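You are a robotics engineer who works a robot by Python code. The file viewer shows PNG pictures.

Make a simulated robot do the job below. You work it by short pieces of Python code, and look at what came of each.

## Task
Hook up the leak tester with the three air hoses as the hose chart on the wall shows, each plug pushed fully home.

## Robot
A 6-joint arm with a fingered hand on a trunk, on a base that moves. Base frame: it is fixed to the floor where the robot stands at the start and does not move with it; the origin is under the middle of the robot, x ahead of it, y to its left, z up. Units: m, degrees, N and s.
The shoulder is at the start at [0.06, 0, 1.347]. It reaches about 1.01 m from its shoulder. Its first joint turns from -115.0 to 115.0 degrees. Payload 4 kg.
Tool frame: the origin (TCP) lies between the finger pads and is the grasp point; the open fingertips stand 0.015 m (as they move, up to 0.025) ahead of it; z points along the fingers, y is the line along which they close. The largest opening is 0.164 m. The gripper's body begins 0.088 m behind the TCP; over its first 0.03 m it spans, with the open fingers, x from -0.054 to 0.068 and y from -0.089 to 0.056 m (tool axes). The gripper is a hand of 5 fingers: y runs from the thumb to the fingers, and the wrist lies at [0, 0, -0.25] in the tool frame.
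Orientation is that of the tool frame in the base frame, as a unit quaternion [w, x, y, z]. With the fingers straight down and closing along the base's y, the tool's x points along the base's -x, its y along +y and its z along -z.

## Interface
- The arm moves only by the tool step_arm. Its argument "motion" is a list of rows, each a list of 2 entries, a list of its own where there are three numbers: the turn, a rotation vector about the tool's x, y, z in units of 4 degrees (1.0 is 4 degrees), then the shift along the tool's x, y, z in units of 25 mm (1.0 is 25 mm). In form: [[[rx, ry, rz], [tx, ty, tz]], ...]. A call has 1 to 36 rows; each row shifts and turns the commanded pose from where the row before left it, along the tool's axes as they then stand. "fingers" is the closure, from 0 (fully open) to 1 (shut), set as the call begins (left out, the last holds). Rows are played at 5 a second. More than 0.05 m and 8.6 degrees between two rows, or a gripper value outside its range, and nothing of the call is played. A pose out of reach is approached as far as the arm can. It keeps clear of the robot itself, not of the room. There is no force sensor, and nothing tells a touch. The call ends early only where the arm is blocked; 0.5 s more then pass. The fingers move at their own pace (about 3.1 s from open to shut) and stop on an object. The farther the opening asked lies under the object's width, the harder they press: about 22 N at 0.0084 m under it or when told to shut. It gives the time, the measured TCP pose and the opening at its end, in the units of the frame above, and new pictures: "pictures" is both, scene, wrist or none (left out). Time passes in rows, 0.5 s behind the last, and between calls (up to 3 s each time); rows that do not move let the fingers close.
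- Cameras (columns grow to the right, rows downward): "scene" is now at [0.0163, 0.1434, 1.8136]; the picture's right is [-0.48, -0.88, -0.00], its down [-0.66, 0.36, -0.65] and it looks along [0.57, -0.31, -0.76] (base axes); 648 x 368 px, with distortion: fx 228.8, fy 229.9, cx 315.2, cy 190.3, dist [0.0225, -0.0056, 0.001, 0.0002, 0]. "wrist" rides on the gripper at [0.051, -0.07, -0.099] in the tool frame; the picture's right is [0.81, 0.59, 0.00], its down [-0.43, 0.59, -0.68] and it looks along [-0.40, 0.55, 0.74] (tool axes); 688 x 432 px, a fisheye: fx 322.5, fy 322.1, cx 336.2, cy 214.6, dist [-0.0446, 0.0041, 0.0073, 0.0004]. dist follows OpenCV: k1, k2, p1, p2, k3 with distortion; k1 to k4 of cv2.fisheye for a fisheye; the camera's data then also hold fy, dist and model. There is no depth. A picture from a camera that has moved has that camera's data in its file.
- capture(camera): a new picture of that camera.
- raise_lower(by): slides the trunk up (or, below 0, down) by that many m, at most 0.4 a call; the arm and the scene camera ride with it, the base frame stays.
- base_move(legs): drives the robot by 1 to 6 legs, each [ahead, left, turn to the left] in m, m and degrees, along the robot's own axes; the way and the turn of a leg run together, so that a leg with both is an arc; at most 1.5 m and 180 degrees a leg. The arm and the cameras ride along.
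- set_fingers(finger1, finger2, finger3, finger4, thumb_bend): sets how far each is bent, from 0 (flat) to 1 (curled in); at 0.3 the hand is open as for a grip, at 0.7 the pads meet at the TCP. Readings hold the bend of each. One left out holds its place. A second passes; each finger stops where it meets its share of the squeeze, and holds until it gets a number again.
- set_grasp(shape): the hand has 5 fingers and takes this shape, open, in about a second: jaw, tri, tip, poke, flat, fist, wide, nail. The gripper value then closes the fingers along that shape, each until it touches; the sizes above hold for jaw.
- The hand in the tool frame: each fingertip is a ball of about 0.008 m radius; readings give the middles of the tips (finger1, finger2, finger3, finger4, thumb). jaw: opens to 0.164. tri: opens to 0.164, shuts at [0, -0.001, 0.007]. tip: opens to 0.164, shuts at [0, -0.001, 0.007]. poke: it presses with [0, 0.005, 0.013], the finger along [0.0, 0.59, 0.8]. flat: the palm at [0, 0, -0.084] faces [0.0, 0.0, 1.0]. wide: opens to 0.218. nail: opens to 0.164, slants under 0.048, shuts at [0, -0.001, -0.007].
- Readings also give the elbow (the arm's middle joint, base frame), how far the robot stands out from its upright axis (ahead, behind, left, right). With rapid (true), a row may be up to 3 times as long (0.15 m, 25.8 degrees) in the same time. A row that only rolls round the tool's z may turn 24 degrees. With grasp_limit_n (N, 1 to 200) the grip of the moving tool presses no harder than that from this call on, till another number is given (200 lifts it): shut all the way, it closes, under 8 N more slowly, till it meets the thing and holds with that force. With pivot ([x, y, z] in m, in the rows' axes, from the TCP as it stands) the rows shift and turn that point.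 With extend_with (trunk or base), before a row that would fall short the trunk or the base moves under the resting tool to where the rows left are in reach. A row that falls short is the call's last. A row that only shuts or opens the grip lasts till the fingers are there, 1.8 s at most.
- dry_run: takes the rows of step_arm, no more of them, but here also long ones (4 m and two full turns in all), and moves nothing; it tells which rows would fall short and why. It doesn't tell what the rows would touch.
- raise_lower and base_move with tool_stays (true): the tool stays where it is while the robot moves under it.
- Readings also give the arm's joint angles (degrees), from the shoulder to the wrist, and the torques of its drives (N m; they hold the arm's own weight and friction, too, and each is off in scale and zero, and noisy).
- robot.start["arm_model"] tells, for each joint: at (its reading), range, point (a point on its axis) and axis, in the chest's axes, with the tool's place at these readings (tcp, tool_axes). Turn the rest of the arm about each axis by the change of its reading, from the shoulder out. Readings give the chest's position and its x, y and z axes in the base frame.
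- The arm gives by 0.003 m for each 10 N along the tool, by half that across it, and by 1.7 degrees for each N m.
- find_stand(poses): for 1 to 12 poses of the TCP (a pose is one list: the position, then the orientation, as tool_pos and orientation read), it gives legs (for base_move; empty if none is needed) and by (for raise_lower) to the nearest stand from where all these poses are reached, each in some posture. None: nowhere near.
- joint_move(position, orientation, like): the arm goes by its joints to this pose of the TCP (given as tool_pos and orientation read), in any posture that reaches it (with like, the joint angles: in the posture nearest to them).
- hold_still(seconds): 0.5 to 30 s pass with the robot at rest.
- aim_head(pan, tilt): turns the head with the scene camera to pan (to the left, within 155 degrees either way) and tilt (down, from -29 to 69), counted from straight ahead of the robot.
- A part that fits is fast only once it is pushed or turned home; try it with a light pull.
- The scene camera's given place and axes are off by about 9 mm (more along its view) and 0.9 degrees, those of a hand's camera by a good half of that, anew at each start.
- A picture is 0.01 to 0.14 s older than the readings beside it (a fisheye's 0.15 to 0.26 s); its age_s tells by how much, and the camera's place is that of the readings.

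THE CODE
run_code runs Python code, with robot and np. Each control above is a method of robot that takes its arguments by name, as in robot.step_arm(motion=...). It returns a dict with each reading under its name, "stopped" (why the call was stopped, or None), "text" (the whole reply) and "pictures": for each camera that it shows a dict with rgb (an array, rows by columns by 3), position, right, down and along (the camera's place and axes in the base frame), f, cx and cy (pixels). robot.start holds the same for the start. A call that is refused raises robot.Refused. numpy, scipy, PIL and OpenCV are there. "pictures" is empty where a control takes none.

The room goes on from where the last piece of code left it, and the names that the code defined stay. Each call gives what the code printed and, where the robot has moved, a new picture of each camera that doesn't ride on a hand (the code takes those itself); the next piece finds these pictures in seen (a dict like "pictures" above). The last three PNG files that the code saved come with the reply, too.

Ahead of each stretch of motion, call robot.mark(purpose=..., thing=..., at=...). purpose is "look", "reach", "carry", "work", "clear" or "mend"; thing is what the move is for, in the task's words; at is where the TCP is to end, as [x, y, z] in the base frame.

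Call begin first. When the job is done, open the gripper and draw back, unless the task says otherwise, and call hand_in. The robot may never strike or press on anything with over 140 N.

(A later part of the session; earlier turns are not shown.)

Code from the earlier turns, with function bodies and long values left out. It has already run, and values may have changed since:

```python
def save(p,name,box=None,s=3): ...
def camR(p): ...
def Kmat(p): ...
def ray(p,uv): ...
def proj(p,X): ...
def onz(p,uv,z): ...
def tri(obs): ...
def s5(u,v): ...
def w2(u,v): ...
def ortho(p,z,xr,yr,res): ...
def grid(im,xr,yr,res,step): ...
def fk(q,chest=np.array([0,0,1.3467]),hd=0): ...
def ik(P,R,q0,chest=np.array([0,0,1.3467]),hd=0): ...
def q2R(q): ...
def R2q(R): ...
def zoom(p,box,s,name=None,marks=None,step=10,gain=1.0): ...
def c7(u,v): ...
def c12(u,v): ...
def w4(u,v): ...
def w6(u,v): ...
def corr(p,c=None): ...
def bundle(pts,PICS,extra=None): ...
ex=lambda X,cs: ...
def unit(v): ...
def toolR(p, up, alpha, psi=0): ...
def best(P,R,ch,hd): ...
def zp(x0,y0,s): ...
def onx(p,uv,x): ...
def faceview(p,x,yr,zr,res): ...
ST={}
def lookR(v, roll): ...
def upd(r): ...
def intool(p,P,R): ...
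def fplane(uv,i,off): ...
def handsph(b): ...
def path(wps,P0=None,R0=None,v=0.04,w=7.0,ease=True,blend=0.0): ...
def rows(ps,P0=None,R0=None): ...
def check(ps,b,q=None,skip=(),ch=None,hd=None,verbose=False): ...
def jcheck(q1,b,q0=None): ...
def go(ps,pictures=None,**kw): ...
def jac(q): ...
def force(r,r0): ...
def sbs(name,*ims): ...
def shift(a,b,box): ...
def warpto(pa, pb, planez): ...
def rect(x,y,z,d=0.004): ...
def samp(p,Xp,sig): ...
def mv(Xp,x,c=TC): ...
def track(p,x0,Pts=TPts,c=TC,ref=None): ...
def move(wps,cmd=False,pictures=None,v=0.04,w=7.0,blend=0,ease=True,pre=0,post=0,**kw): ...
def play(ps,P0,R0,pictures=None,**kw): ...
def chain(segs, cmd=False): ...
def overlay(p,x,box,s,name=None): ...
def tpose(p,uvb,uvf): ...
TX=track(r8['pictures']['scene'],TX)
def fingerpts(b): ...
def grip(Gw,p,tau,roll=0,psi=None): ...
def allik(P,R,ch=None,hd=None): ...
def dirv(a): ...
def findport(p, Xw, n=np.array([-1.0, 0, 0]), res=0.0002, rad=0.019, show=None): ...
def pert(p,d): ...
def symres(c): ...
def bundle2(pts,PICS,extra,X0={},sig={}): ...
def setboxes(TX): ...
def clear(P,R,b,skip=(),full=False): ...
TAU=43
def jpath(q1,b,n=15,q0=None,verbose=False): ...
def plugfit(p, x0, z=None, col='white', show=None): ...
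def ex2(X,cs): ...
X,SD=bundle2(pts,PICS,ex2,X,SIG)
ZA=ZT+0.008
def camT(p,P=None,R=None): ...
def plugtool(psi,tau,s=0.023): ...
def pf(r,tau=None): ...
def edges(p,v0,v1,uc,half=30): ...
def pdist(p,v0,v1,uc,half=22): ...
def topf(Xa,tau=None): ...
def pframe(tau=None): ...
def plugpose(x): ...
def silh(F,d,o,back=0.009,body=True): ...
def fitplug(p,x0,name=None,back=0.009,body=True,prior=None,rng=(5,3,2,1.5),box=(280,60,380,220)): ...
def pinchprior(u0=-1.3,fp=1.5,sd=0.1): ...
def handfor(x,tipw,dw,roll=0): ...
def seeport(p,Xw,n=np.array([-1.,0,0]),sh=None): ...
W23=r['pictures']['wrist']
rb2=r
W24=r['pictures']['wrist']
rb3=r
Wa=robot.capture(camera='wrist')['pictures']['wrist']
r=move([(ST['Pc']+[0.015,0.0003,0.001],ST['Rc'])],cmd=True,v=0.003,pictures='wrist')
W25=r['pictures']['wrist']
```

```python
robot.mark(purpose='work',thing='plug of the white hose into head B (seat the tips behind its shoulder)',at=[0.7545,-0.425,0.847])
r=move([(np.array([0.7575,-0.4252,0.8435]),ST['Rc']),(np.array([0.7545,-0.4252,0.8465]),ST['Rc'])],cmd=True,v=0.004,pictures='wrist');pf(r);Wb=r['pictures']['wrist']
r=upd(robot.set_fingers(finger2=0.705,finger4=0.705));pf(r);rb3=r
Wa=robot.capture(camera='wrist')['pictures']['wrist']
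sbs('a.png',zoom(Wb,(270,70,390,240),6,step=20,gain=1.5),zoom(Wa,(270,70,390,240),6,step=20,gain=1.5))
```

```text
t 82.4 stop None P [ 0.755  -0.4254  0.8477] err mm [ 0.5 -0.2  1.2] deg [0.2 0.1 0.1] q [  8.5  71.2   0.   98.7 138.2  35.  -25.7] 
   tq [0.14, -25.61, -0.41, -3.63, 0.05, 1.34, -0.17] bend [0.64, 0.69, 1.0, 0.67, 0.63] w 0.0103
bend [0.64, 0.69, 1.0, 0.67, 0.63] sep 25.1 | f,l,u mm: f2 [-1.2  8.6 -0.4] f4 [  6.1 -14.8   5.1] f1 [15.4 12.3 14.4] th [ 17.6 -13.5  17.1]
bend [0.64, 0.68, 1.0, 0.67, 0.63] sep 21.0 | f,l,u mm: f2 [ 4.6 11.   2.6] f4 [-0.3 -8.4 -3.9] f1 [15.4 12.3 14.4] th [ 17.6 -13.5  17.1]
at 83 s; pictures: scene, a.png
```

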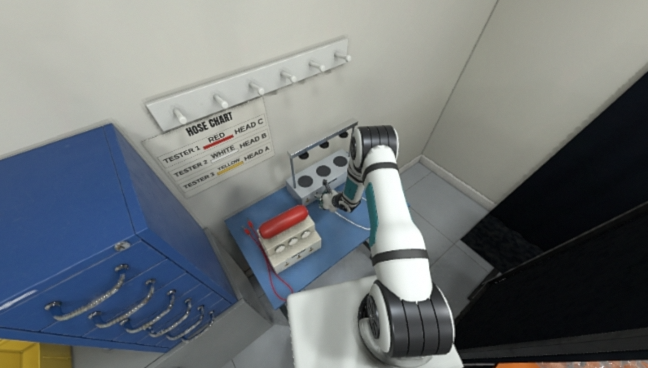

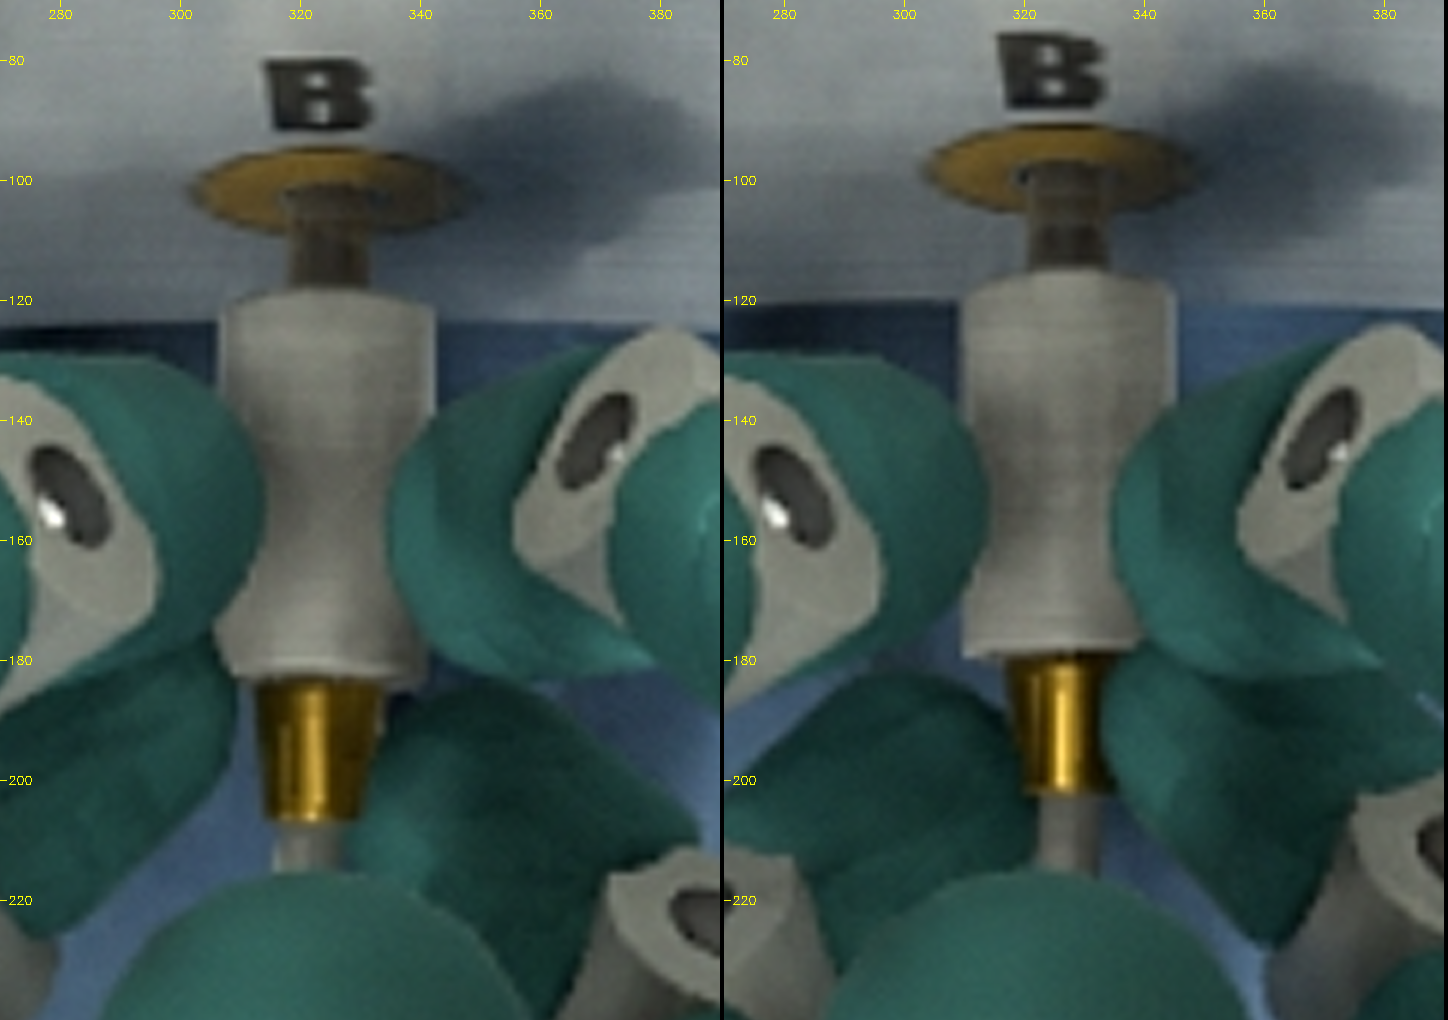

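```python
def gap(p,vd,vf,vr,u=326,z=0.8397):
    W=corr(p);a,b,c=[onz(W,(u,v),z)[0] for v in(vd,vf,vr)];return round((a-b)*1000,1),round((a-c)*1000-28,1),round(a,4)
print(gap(W23,85.3,131,190.5),gap(W24,94.3,123.3,185.8),gap(W25,108.3,129,194),gap(Wb,102,121.3,184),gap(Wa,98.5,118,179.5))
r=upd(robot.hold_still(seconds=0.5));pf(r);print(r['tool_pos'],r['joint torques'])
Wc=robot.capture(camera='wrist')['pictures']['wrist'];zoom(Wc,(250,70,410,240),6,'a.png',step=20,gain=1.6);None
```

```text
(np.float64(22.6), np.float64(21.6), np.float64(0.8008)) (np.float64(14.1), np.float64(14.1), np.float64(0.8041)) (np.float64(9.7), np.float64(10.2), np.float64(0.8037)) (np.float64(9.5), np.float64(10.4), np.float64(0.8022)) (np.float64(9.8), np.float64(10.5), np.float64(0.8032))
bend [0.64, 0.68, 1.0, 0.67, 0.63] sep 21.0 | f,l,u mm: f2 [ 4.6 11.   2.6] f4 [-0.3 -8.4 -3.9] f1 [15.4 12.3 14.4] th [ 17.6 -13.5  17.1]
[0.7546, -0.4247, 0.8486] [0.5, -25.78, -0.41, -5.36, 0.3, 1.22, -0.24]
at 84 s; pictures: scene, a.png
```

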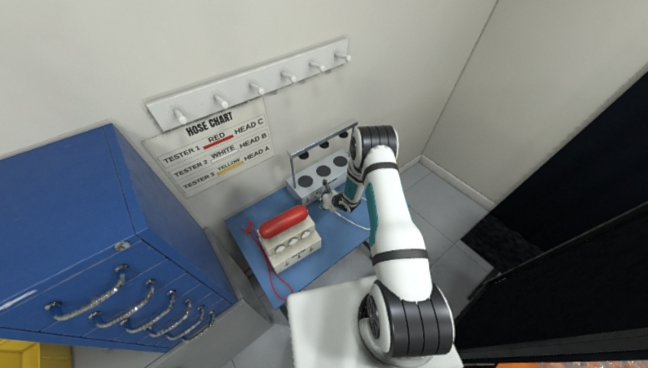

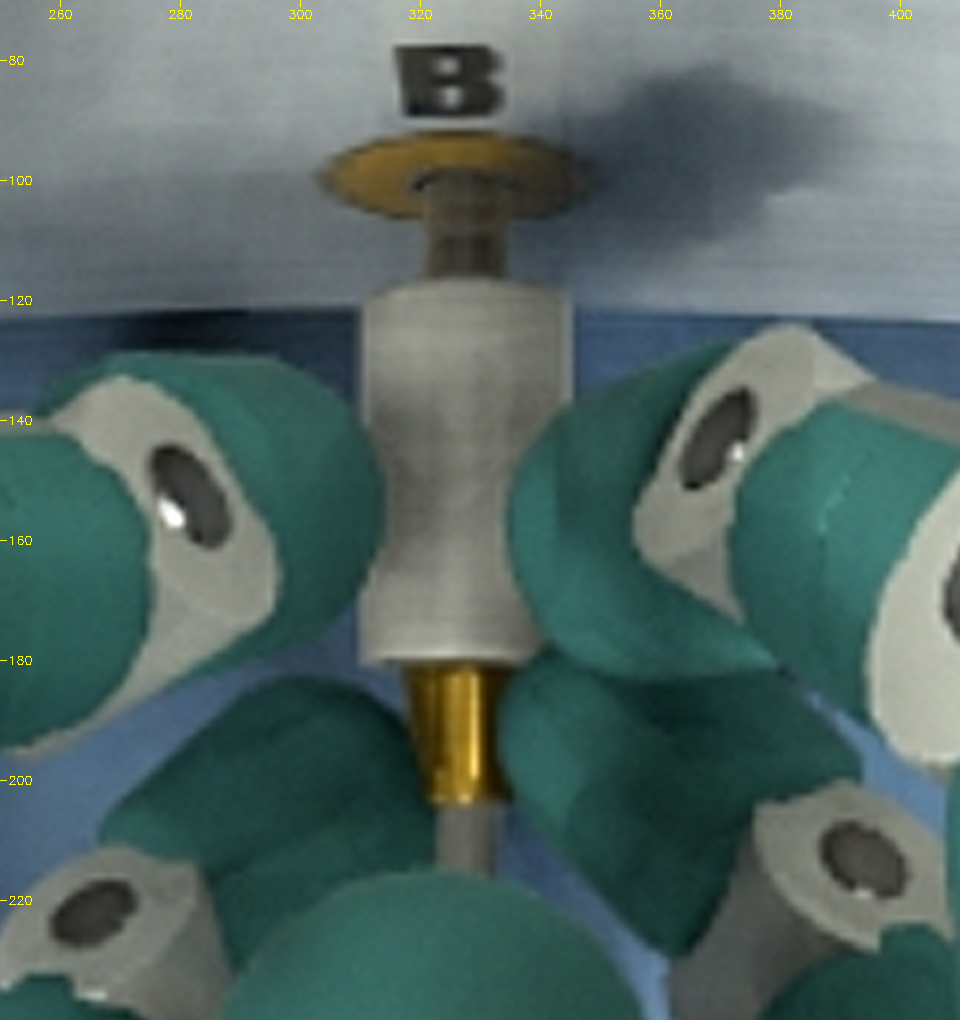

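```python
rb3=r
robot.mark(purpose='work',thing='plug of the white hose into head B',at=(ST['Pc']+[0.012,0,0]).tolist())
r=move([(ST['Pc']+[0.015,0,0.001],ST['Rc'])],cmd=True,v=0.003,pictures='wrist');pf(r);print(force(r,rb3),force(r,rb2));W26=r['pictures']['wrist']
zoom(W26,(250,70,410,240),6,'a.png',step=20,gain=1.6);None
```

```text
t 85.6 stop None P [ 0.7651 -0.4264  0.8465] err mm [-4.4 -1.2 -1. ] deg [0.4 0.6 0. ] q [  7.7  71.7   0.   96.8 137.5  33.3 -23.8] 
   tq [-2.68, -29.71, -0.35, -9.74, 0.53, 2.88, -0.23] bend [0.64, 0.69, 1.0, 0.68, 0.63] w 0.0103
bend [0.64, 0.69, 1.0, 0.68, 0.63] sep 22.2 | f,l,u mm: f2 [ 4.7 10.8  4.1] f4 [  4.1 -11.2   2.3] f1 [15.4 12.3 14.4] th [ 17.6 -13.5  17.1]
[10.3  0.8 -1. ] [13.1 -1.7 -2.3]
at 86 s; pictures: scene, a.png
```

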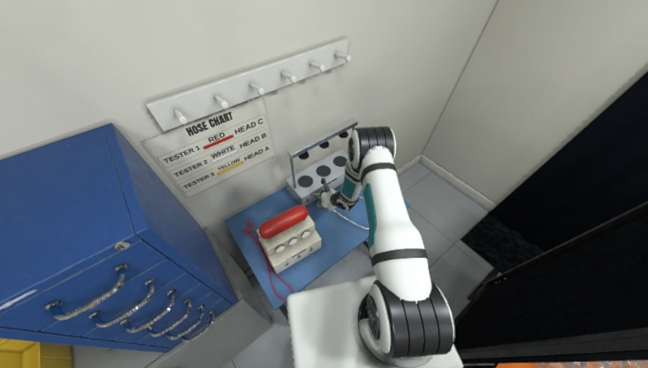

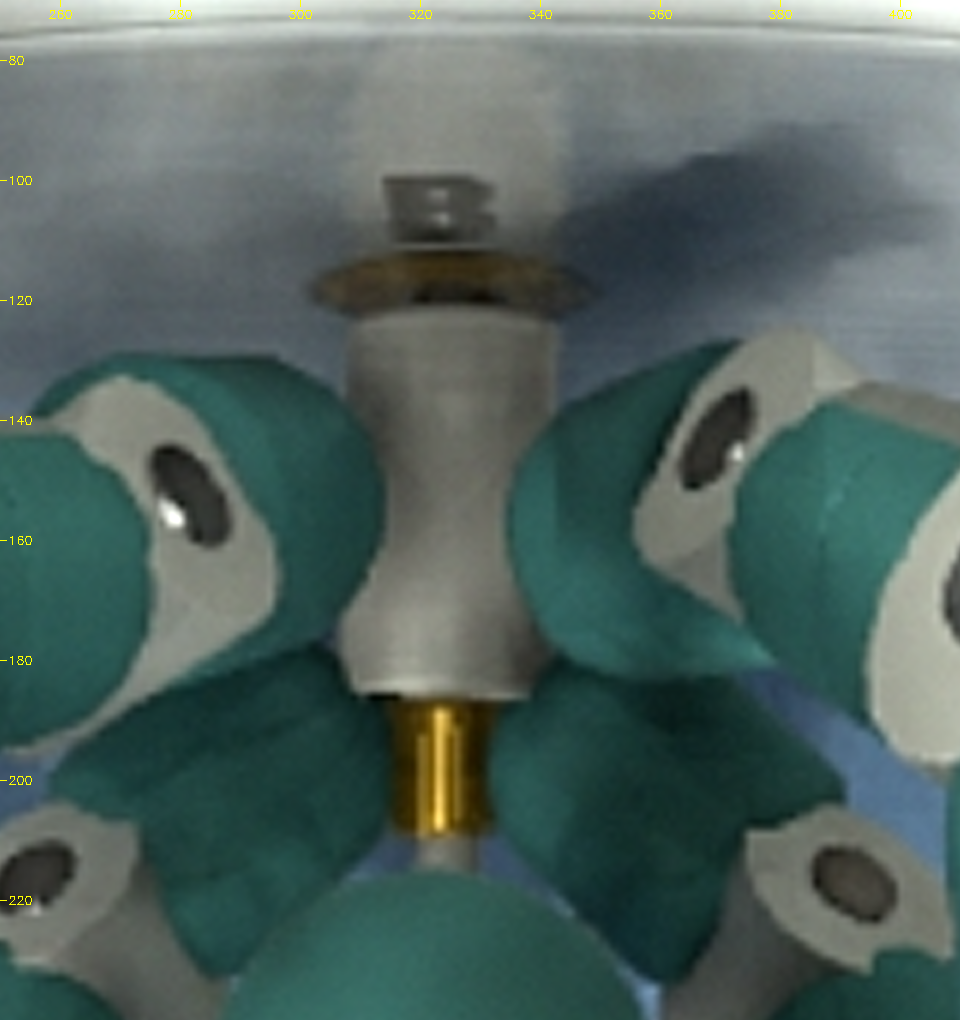

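```python
robot.mark(purpose='work',thing='plug of the white hose into head B',at=(ST['P']+[0.003,0,0]).tolist())
r=move([(ST['Pc']+[0.0075,0,0.0005],ST['Rc'])],cmd=True,v=0.0025,pictures='wrist');pf(r);print(force(r,rb2));W27=r['pictures']['wrist']
sbs('a.png',zoom(W26,(285,90,365,220),8,step=10,gain=1.8),zoom(W27,(285,90,365,220),8,step=10,gain=1.8))
```

```text
t 87.1 stop None P [ 0.7703 -0.4253  0.848 ] err mm [-6.7 -0.1  0. ] deg [0.5 0.7 0.1] q [  7.4  71.8   0.   96.  136.9  32.5 -22.8] 
   tq [-3.47, -31.23, -0.31, -11.88, 0.62, 3.36, -0.06] bend [0.64, 0.67, 1.0, 0.67, 0.63] w 0.0103
bend [0.64, 0.67, 1.0, 0.67, 0.63] sep 20.0 | f,l,u mm: f2 [-0.6  8.2 -3. ] f4 [  0.2 -11.6  -0.4] f1 [15.4 12.3 14.4] th [ 17.6 -13.5  17.1]
[17.7 -2.4 -3.8]
at 87 s; pictures: scene, a.png
```

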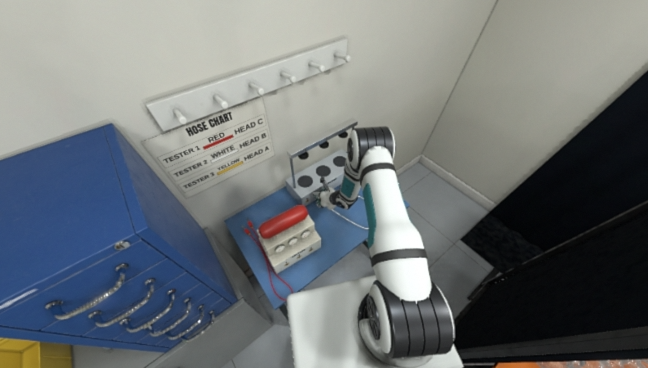

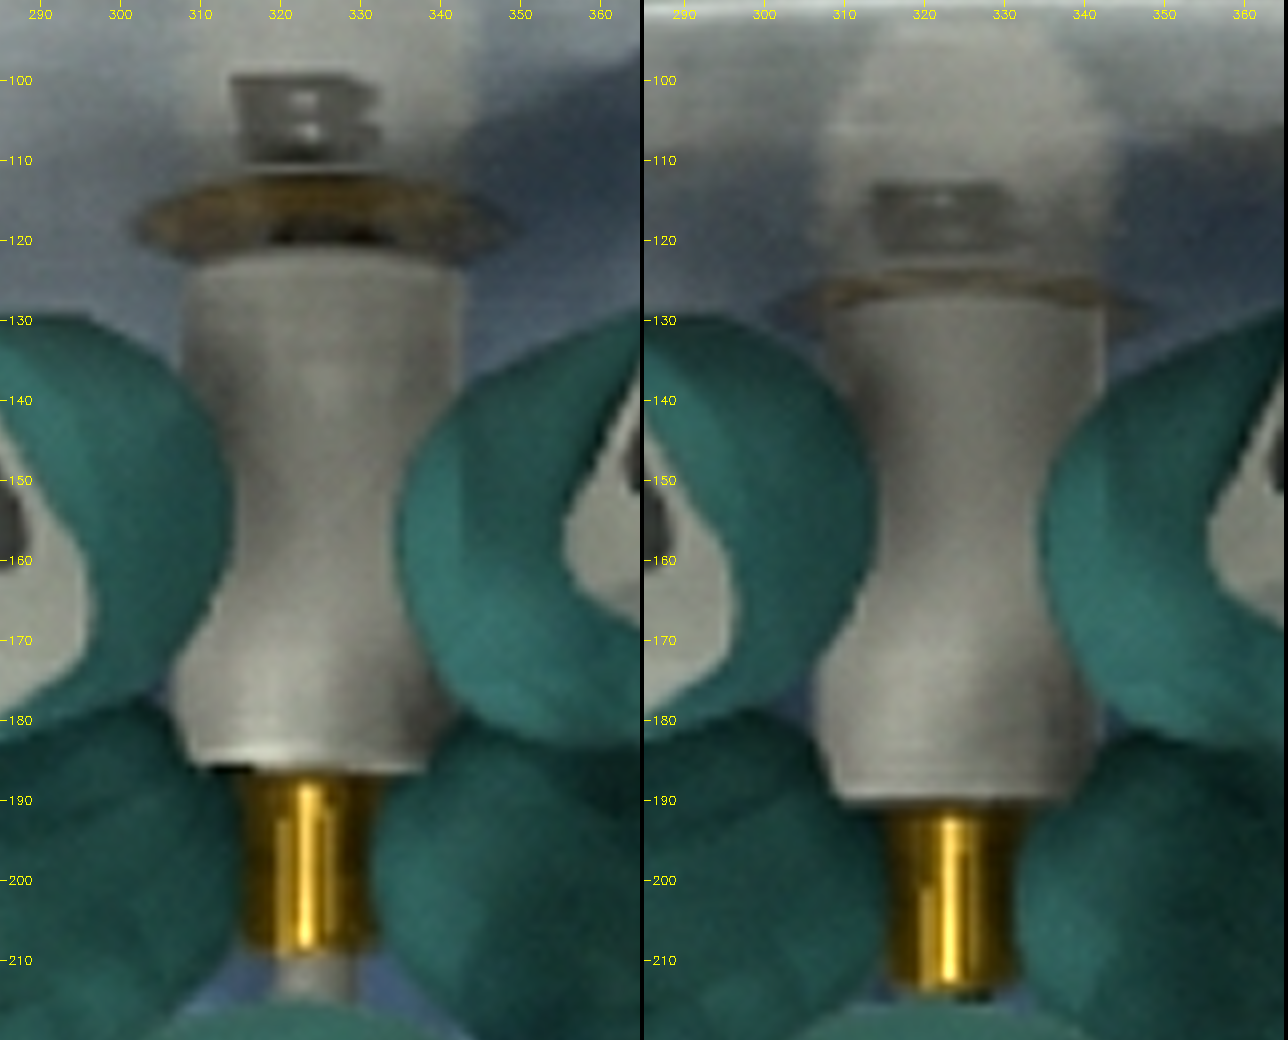

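```python
print(gap(W27,129.5,129.5,189.7))
robot.mark(purpose='work',thing='plug of the white hose in head B (light pull)',at=(ST['Pc']-[0.016,0,0]).tolist())
r=move([(ST['Pc']+[0.002,0,0],ST['Rc']),(ST['Pc']-[0.016,0,0.0005],ST['Rc'])],cmd=True,v=0.003,pictures='wrist');pf(r);print(force(r,rb2));W28=r['pictures']['wrist']
zoom(W28,(270,80,380,230),7,'a.png',step=10,gain=1.8);None
```

```text
(np.float64(0.0), np.float64(-0.4), np.float64(0.8029))
t 89.2 stop None P [ 0.7621 -0.4251  0.8492] err mm [1.1 0.1 1.7] deg [0.5 0.2 0. ] q [  8.   71.3   0.   97.8 137.9  34.3 -24.8] 
   tq [0.87, -25.4, -0.31, -4.92, 0.27, 1.23, -0.16] bend [0.64, 0.68, 1.0, 0.71, 0.63] w 0.0111
bend [0.64, 0.68, 1.0, 0.71, 0.63] sep 22.0 | f,l,u mm: f2 [ 2.4 10.6  1.9] f4 [ 7.7 -9.4  9.4] f1 [15.4 12.3 14.4] th [ 17.9 -13.6  17.1]
[ 1.4 -2.4 -0.4]
at 89 s; pictures: scene, a.png
```

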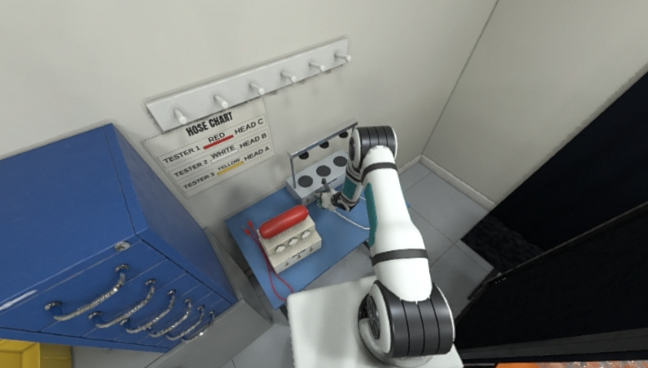

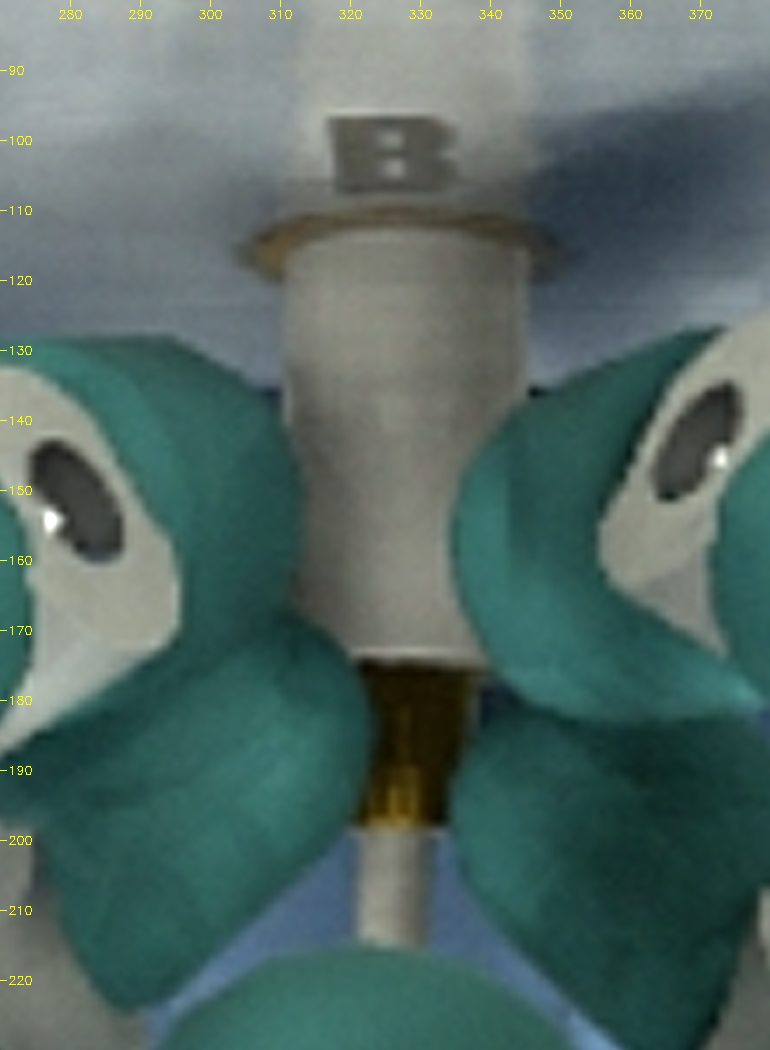

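```python
r=move([(ST['Pc']-[0.006,0,0],ST['Rc'])],cmd=True,v=0.003,pictures='wrist');pf(r);print(force(r,rb2));W29=r['pictures']['wrist']
robot.mark(purpose='clear',thing='plug of the white hose',at=ST['P'].tolist())
r=upd(robot.set_fingers(finger1=0.57,finger2=0.615,finger4=0.615,thumb_bend=0.57));pf(r)
W30=robot.capture(camera='wrist')['pictures']['wrist'];S5=robot.capture(camera='scene')['pictures']['scene']
sbs('a.png',zoom(W29,(280,80,375,230),7,step=10,gain=1.8),zoom(W30,(280,80,375,230),7,step=10,gain=1.8));zoom(W30,(0,0,688,432),2,'b.png',step=50,gain=1.2);None
```

```text
t 90.5 stop None P [ 0.7555 -0.425   0.8476] err mm [0.5 0.2 0.1] deg [0.5 0.2 0. ] q [  8.5  71.1   0.   98.7 138.2  34.9 -25.6] 
   tq [0.34, -24.32, -0.38, -4.1, 0.01, 0.86, -0.14] bend [0.64, 0.69, 1.0, 0.73, 0.63] w 0.0118
bend [0.64, 0.69, 1.0, 0.73, 0.63] sep 19.2 | f,l,u mm: f2 [ 2.5 10.3  3.2] f4 [ 7.9 -4.7 13.9] f1 [15.4 12.3 14.4] th [ 17.8 -13.6  16.6]
[ 1.1 -1.3 -2. ]
bend [0.56, 0.61, 1.0, 0.65, 0.56] sep 44.3 | f,l,u mm: f2 [-1.5 24.7 -1.8] f4 [ -1.7 -19.5   0.8] f1 [24.9 21.9 23.5] th [ 24.9 -21.1  22.8]
at 92 s; pictures: scene, a.png, b.png
```

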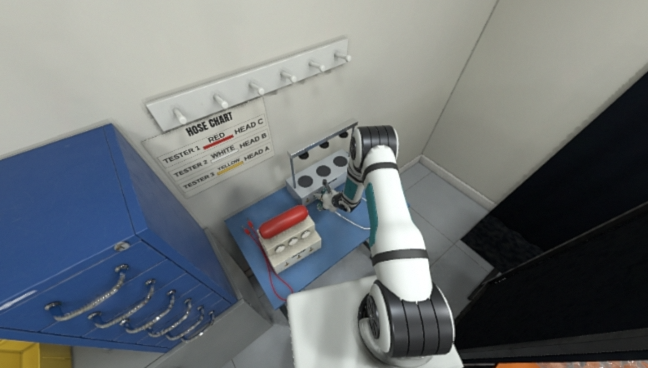

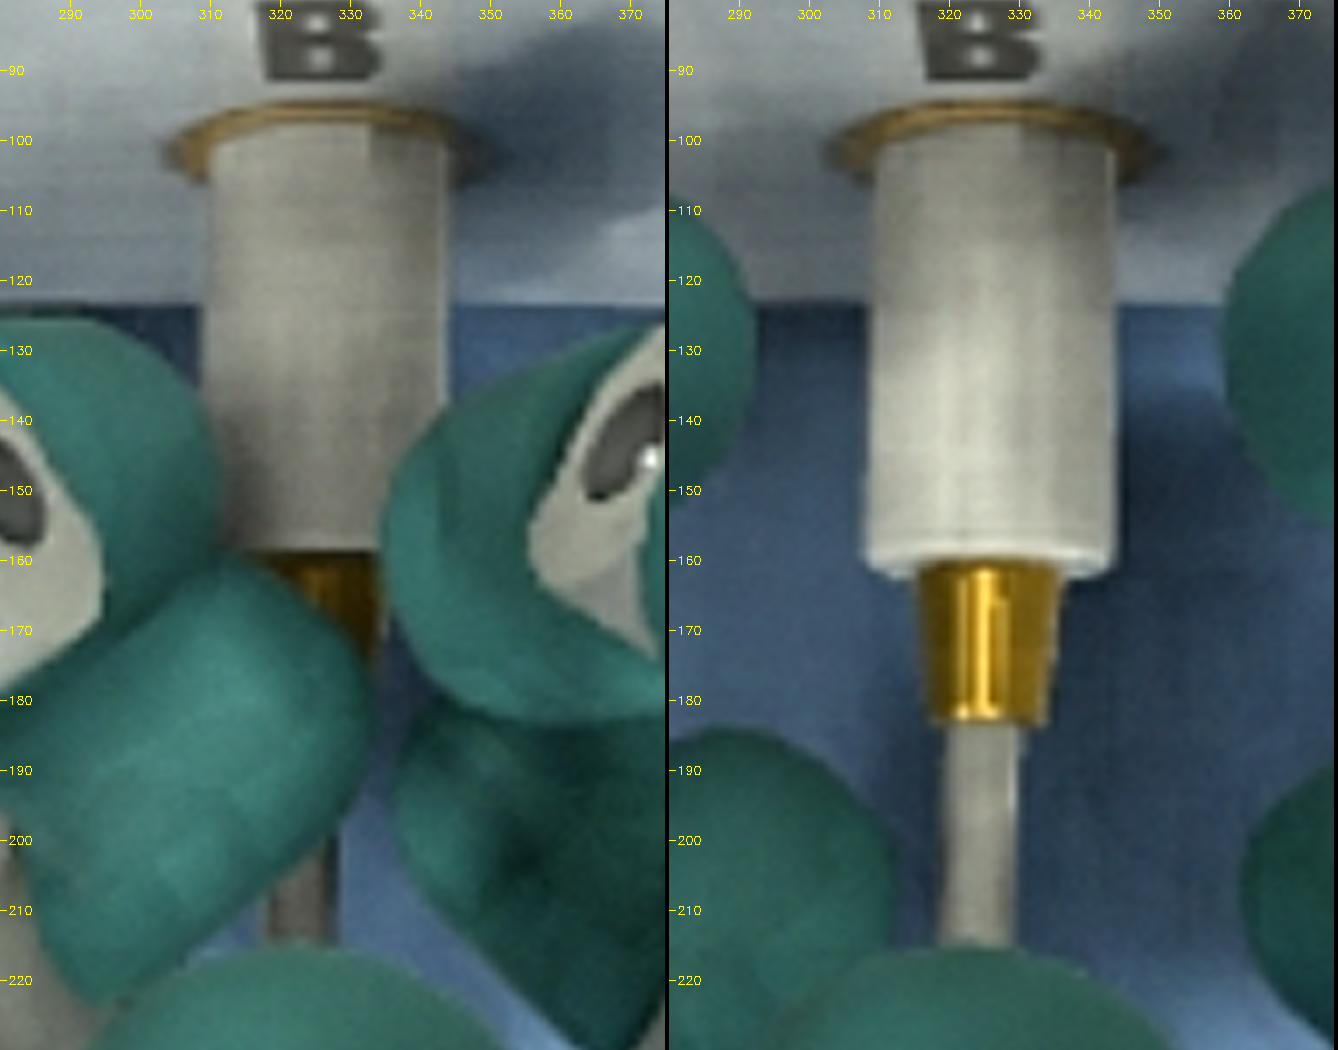

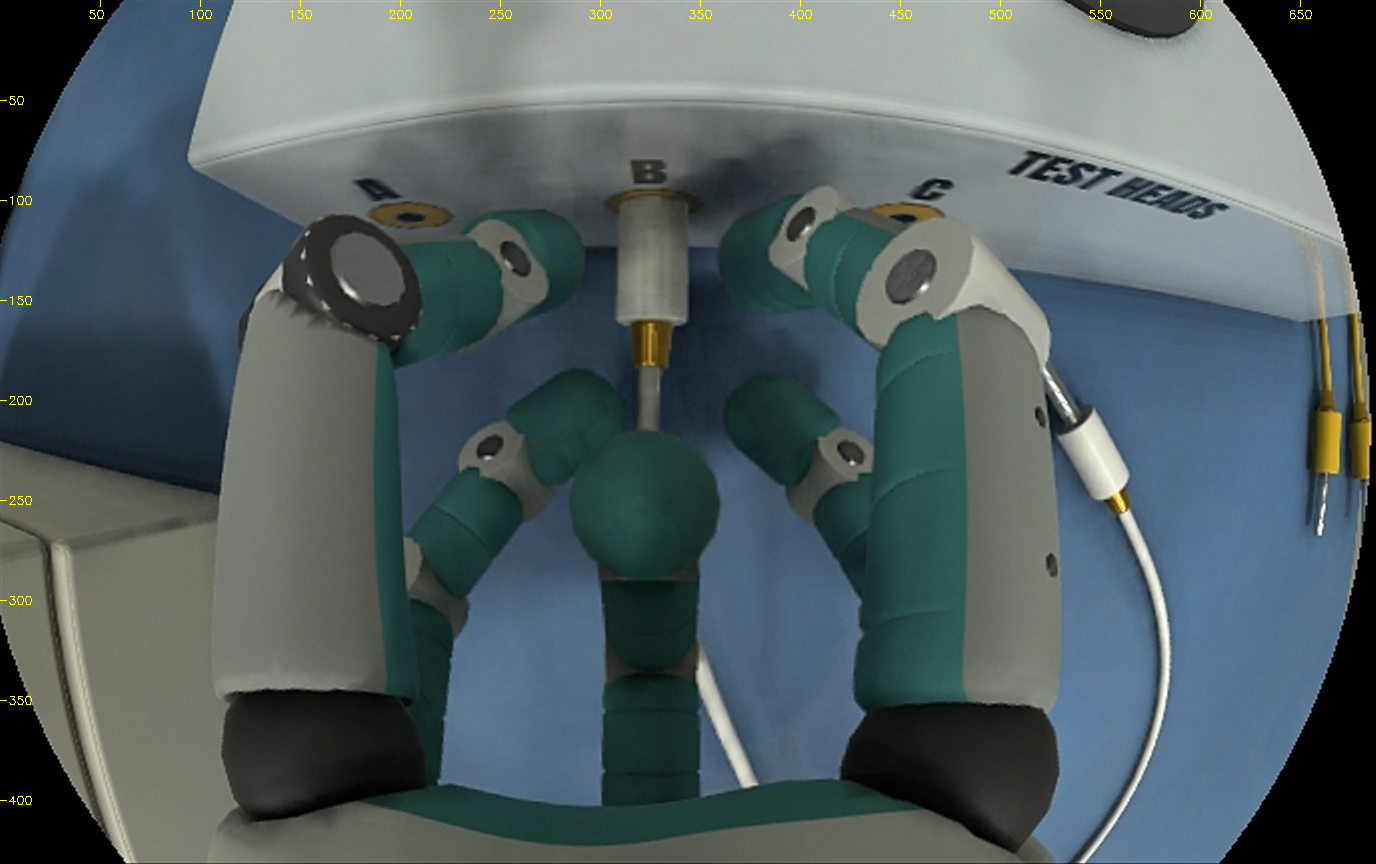

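```python
print(gap(W30,101.5,101.3,160.3))
W=camT(W30);a=onz(W,w2(1075,414),ZA);b=onz(W,w2(1110,494),ZA);t=onz(W,w2(1047,366),ZA);pd=unit(a-b);print(a,b,t,np.degrees(np.arctan2(pd[1],pd[0])))
print('yellow',onz(W,w2(1325,441),ZA),onz(W,w2(1321,535),ZA),onz(W,w2(1361,447),ZA))
TX=track(S5,TX);print(TX);setboxes(TX)
T1=[mv(X[k],TX) for k in('p1','p2','p3')];dT=dirv(TX[2]);print(T1)
Gw=a-0.021*pd;Pg,Rg=grip(Gw,pd,TAU);print(allik(Pg,Rg))
for k in(1,2):
  for dz in(0,0.1):
    for d in(0.10,0.032):print(k,dz,d,allik(*grip(T1[k]-d*dT,dT,TAU-5),ch=ST['ch']+[0,0,dz]))
zoom(S5,(230,150,410,300),7,'a.png')
Pt,Rt=grip(T1[1]-0.10*dT,dT,TAU-5)
print(robot.dry_run(motion=rows([(ST['P']+[0,0,.1],ST['R']),(Pt,Rt)]))['text'])
print(robot.find_stand(poses=[Pt.tolist()+R2q(Rt)])['text'])
```

```text
(np.float64(-0.1), np.float64(0.1), np.float64(0.8028))
[ 0.7563 -0.5572  0.8087] [ 0.7301 -0.5742  0.8087] [ 0.7711 -0.5458  0.8087] 32.95218131281337
yellow [ 0.7467 -0.7302  0.8087] [ 0.7027 -0.7324  0.8087] [ 0.7434 -0.7756  0.8087]
[-10.7 187.7  -6.1]
[array([ 0.5936, -0.103 ,  0.8393]), array([ 0.5865, -0.1627,  0.8393]), array([ 0.5794, -0.2225,  0.8394])]
[array([26., 91.,  0., 53., 61., 51., 13.]), array([  26.,   91.,    0.,   53., -119.,  -51., -167.])]
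1 0 0.1 [array([-42.,  77.,   0., 141.,  15., -74., 159.])]
1 0 0.032 [array([-35.,  72.,   0., 136.,  10., -64., 152.])]
1 0.1 0.1 [array([-42.,  93.,   0., 124.,  15., -74., 159.])]
1 0.1 0.032 [array([-35.,  88.,   0., 120.,  10., -66., 152.])]
2 0 0.1 [array([-15.,  79.,   0., 142.,  -2., -78., 142.])]
2 0 0.032 [array([-17.,  72.,   0., 136.,  -2., -66., 143.])]
2 0.1 0.1 [array([-15.,  94.,   0., 125.,  -2., -77., 142.])]
2 0.1 0.032 [array([-17.,  89.,   0., 121.,  -2., -67., 143.])]
would fall short: row 2 (row 2: joint 4 at its end (1 is at the shoulder); short by 0.187 m and 4.0 degrees; another posture of the arm reaches the last pose; with extend_with the robot looks for a place from which the rows are in reach)
fingertips at the last pose, as now bent (base frame): [[0.512, -0.177, 0.861], [0.483, -0.177, 0.837], [0.475, -0.151, 0.896], [0.487, -0.134, 0.839], [0.517, -0.134, 0.859]]
legs: []
by: 0.0
at 92 s; pictures: scene, a.png
```

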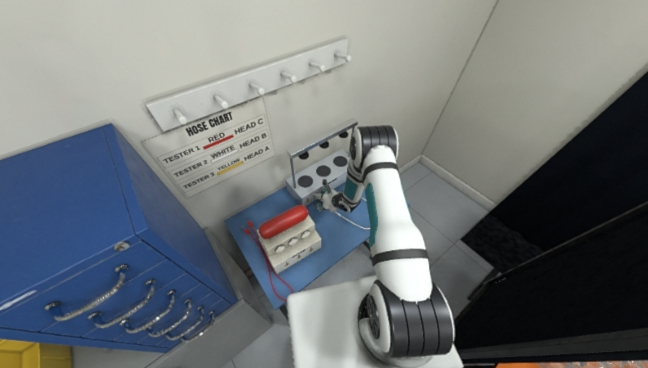

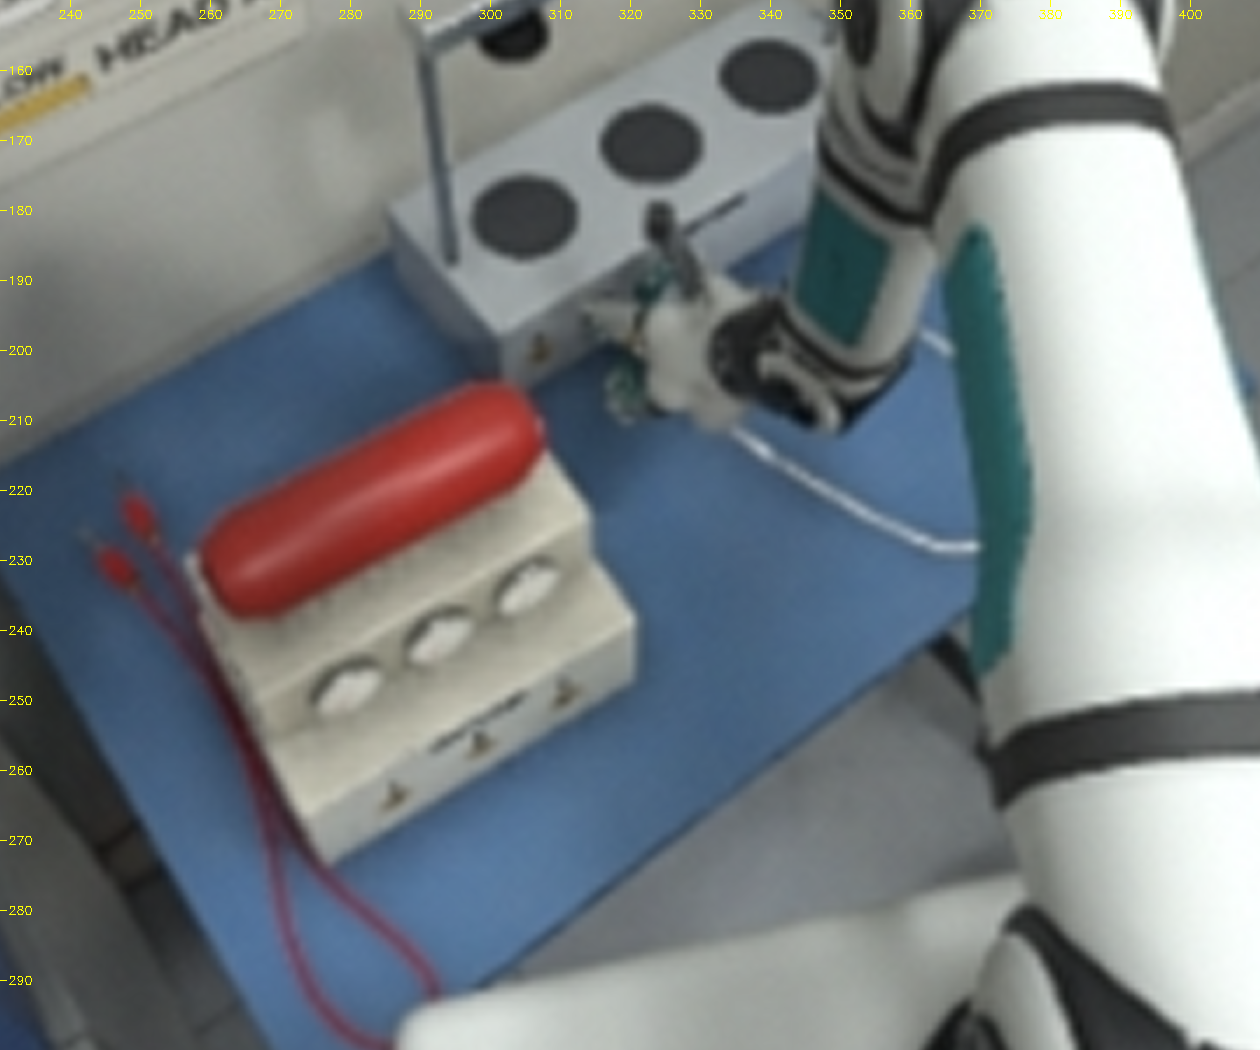

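```python
B0=[.57,.62,1,.62,.57]
for dz in(-0.06,-0.10):
    ch=ST['ch']+[0,0,dz];print('dz',dz)
    Py,Ry=grip([0.7467,-0.7302,ZA],dirv(3),TAU);print('pick',allik(Py,Ry,ch),clear(Py,Ry,B0,full=True))
    print('pre',allik(Py+[-0.02,0,0.08],Ry,ch))
    for G,ph in[([0.62,-0.58,ZA],55),([0.62,-0.58,ZA],40),([0.66,-0.38,ZA],50),([0.58,-0.62,ZA],60)]:
        print(G,ph,'lay',allik(*grip(G,dirv(ph-180),TAU),ch),'\n     regrasp',allik(*grip(G,dirv(ph),TAU),ch))
    print('A',allik(*grip(X['pA']-[.04,0,0],dirv(0),TAU-5),ch))
```

```text
dz -0.06
pick [array([32., 90.,  0., 43., 63., 41., 37.]), array([  32.,   90.,    0.,   43., -117.,  -41., -143.])] {'table': (-0.0021, 'f4'), 'hbase': (0.0229, 'th')}
pre [array([33., 75.,  0., 60., 65., 41., 33.]), array([  33.,   75.,    0.,   60., -115.,  -41., -147.])]
[0.62, -0.58, 0.8087] 55 lay [array([  2.,  76.,   0.,  76., 122., -53., 108.]), array([  2.,  76.,   0.,  76., -58.,  53., -72.])] 
     regrasp [array([35., 82.,  0., 61., 43., 66.,  1.])]
[0.62, -0.58, 0.8087] 40 lay [array([  3.,  80.,   0.,  64., 135., -63., 107.]), array([  3.,  80.,   0.,  64., -45.,  63., -73.])] 
     regrasp [array([36., 77.,  0., 73., 54., 55.,  0.])]
[0.66, -0.38, 0.8087] 50 lay [array([-18.,  75.,   0.,  78., 139., -61., 118.]), array([-18.,  75.,   0.,  78., -41.,  61., -62.])] 
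     regrasp [array([ 19.,  68.,   0.,  97.,  71.,  46., -16.]), array([  19.,   68.,    0.,   97., -109.,  -46.,  164.])]
[0.58, -0.62, 0.8087] 60 lay [array([  8.,  73.,   0.,  83., 111., -47., 111.]), array([  8.,  73.,   0.,  83., -69.,  47., -69.])] 
     regrasp [array([39., 87.,  0., 50., 36., 74.,  0.])]
A [array([ -0.,  60.,   0., 109., -34., -28., 155.]), array([ -0.,  60.,   0., 109., 146.,  28., -25.])]
dz -0.1
pick [array([32., 83.,  0., 50., 64., 41., 36.]), array([  32.,   83.,    0.,   50., -116.,  -41., -144.])] {'table': (-0.0021, 'f4'), 'hbase': (0.0229, 'th')}
pre [array([33., 70.,  0., 64., 63., 42., 35.]), array([  33.,   70.,    0.,   64., -117.,  -42., -145.])]
[0.62, -0.58, 0.8087] 55 lay [array([  2.,  70.,   0.,  81., 123., -54., 107.]), array([  2.,  70.,   0.,  81., -57.,  54., -73.])] 
     regrasp [array([35., 76.,  0., 66., 42., 66.,  1.])]
[0.62, -0.58, 0.8087] 40 lay [array([  3.,  75.,   0.,  69., 135., -64., 106.]), array([  3.,  75.,   0.,  69., -45.,  64., -74.])] 
     regrasp [array([36., 71.,  0., 78., 54., 56.,  1.])]
[0.66, -0.38, 0.8087] 50 lay [array([-18.,  69.,   0.,  83., 139., -62., 117.]), array([-18.,  69.,   0.,  83., -41.,  62., -63.])] 
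     regrasp [array([ 19.,  62.,   0., 102.,  69.,  47., -13.]), array([  19.,   62.,    0.,  102., -111.,  -47.,  167.])]
[0.58, -0.62, 0.8087] 60 lay [array([  8.,  67.,   0.,  88., 112., -47., 109.]), array([  8.,  67.,   0.,  88., -68.,  47., -71.])] 
     regrasp [array([39., 80.,  0., 56., 36., 74.,  0.])]
A [array([ -0.,  53.,   0., 112., -37., -26., 158.]), array([ -0.,  53.,   0., 112., 143.,  26., -22.])]
at 92 s; pictures: none, as the robot has not moved
```

```python
Py,Ry=grip([0.7467,-0.7302,ZA],dirv(3),TAU)
ps,P0,R0=chain([([(ST['P']+[-0.012,0,0.05],ST['R']),(np.array([0.715,-0.56,0.94]),ST['R']),(Py+[-0.015,0,0.13],Ry)],dict(v=0.04,blend=2))]);check(ps,B0)
robot.mark(purpose='reach',thing='plug of the yellow hose',at=Py.tolist())
r=play(ps,P0,R0,'wrist',grasp_limit_n=12);Y0=r['pictures']['wrist'];S6=robot.capture(camera='scene')['pictures']['scene']
r=upd(robot.raise_lower(by=-0.065));print(r['tool_pos'],r['chest position']);pf(r);Y1=robot.capture(camera='wrist')['pictures']['wrist']
zoom(Y0,(0,0,688,432),2,'a.png',step=50,gain=1.2);zoom(Y1,(230,60,450,300),5,'b.png',step=20,gain=1.3);zoom(S6,(270,140,420,270),8,'c.png');None
```

```text
n 11 ikerr 0.0 dq 9 qend [33. 77.  0. 58. 65. 41. 34.] clear (0.018, 'hbase', 'th', 0)
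t 95.1 stop None P [ 0.7312 -0.7302  0.9491] err mm [0.4 0.  1.9] deg [-0.1 -0.4 -0.3] q [32.6 76.2  0.  59.2 65.9 40.9 32.5] 
   tq [-0.45, -29.09, -0.38, -8.9, 0.65, 0.31, -0.12] bend [0.56, 0.61, 1.0, 0.61, 0.56] w 0.028
[0.7324, -0.7287, 0.8853] [0.1518, -0.1498, 1.2817]
bend [0.56, 0.61, 1.0, 0.61, 0.56] sep 51.4 | f,l,u mm: f2 [-1.8 25.6 -1.9] f4 [ -1.9 -25.7  -2.1] f1 [25.6 20.9 24.7] th [ 24.9 -21.1  22.8]
at 96 s; pictures: scene, a.png, b.png, c.png
```

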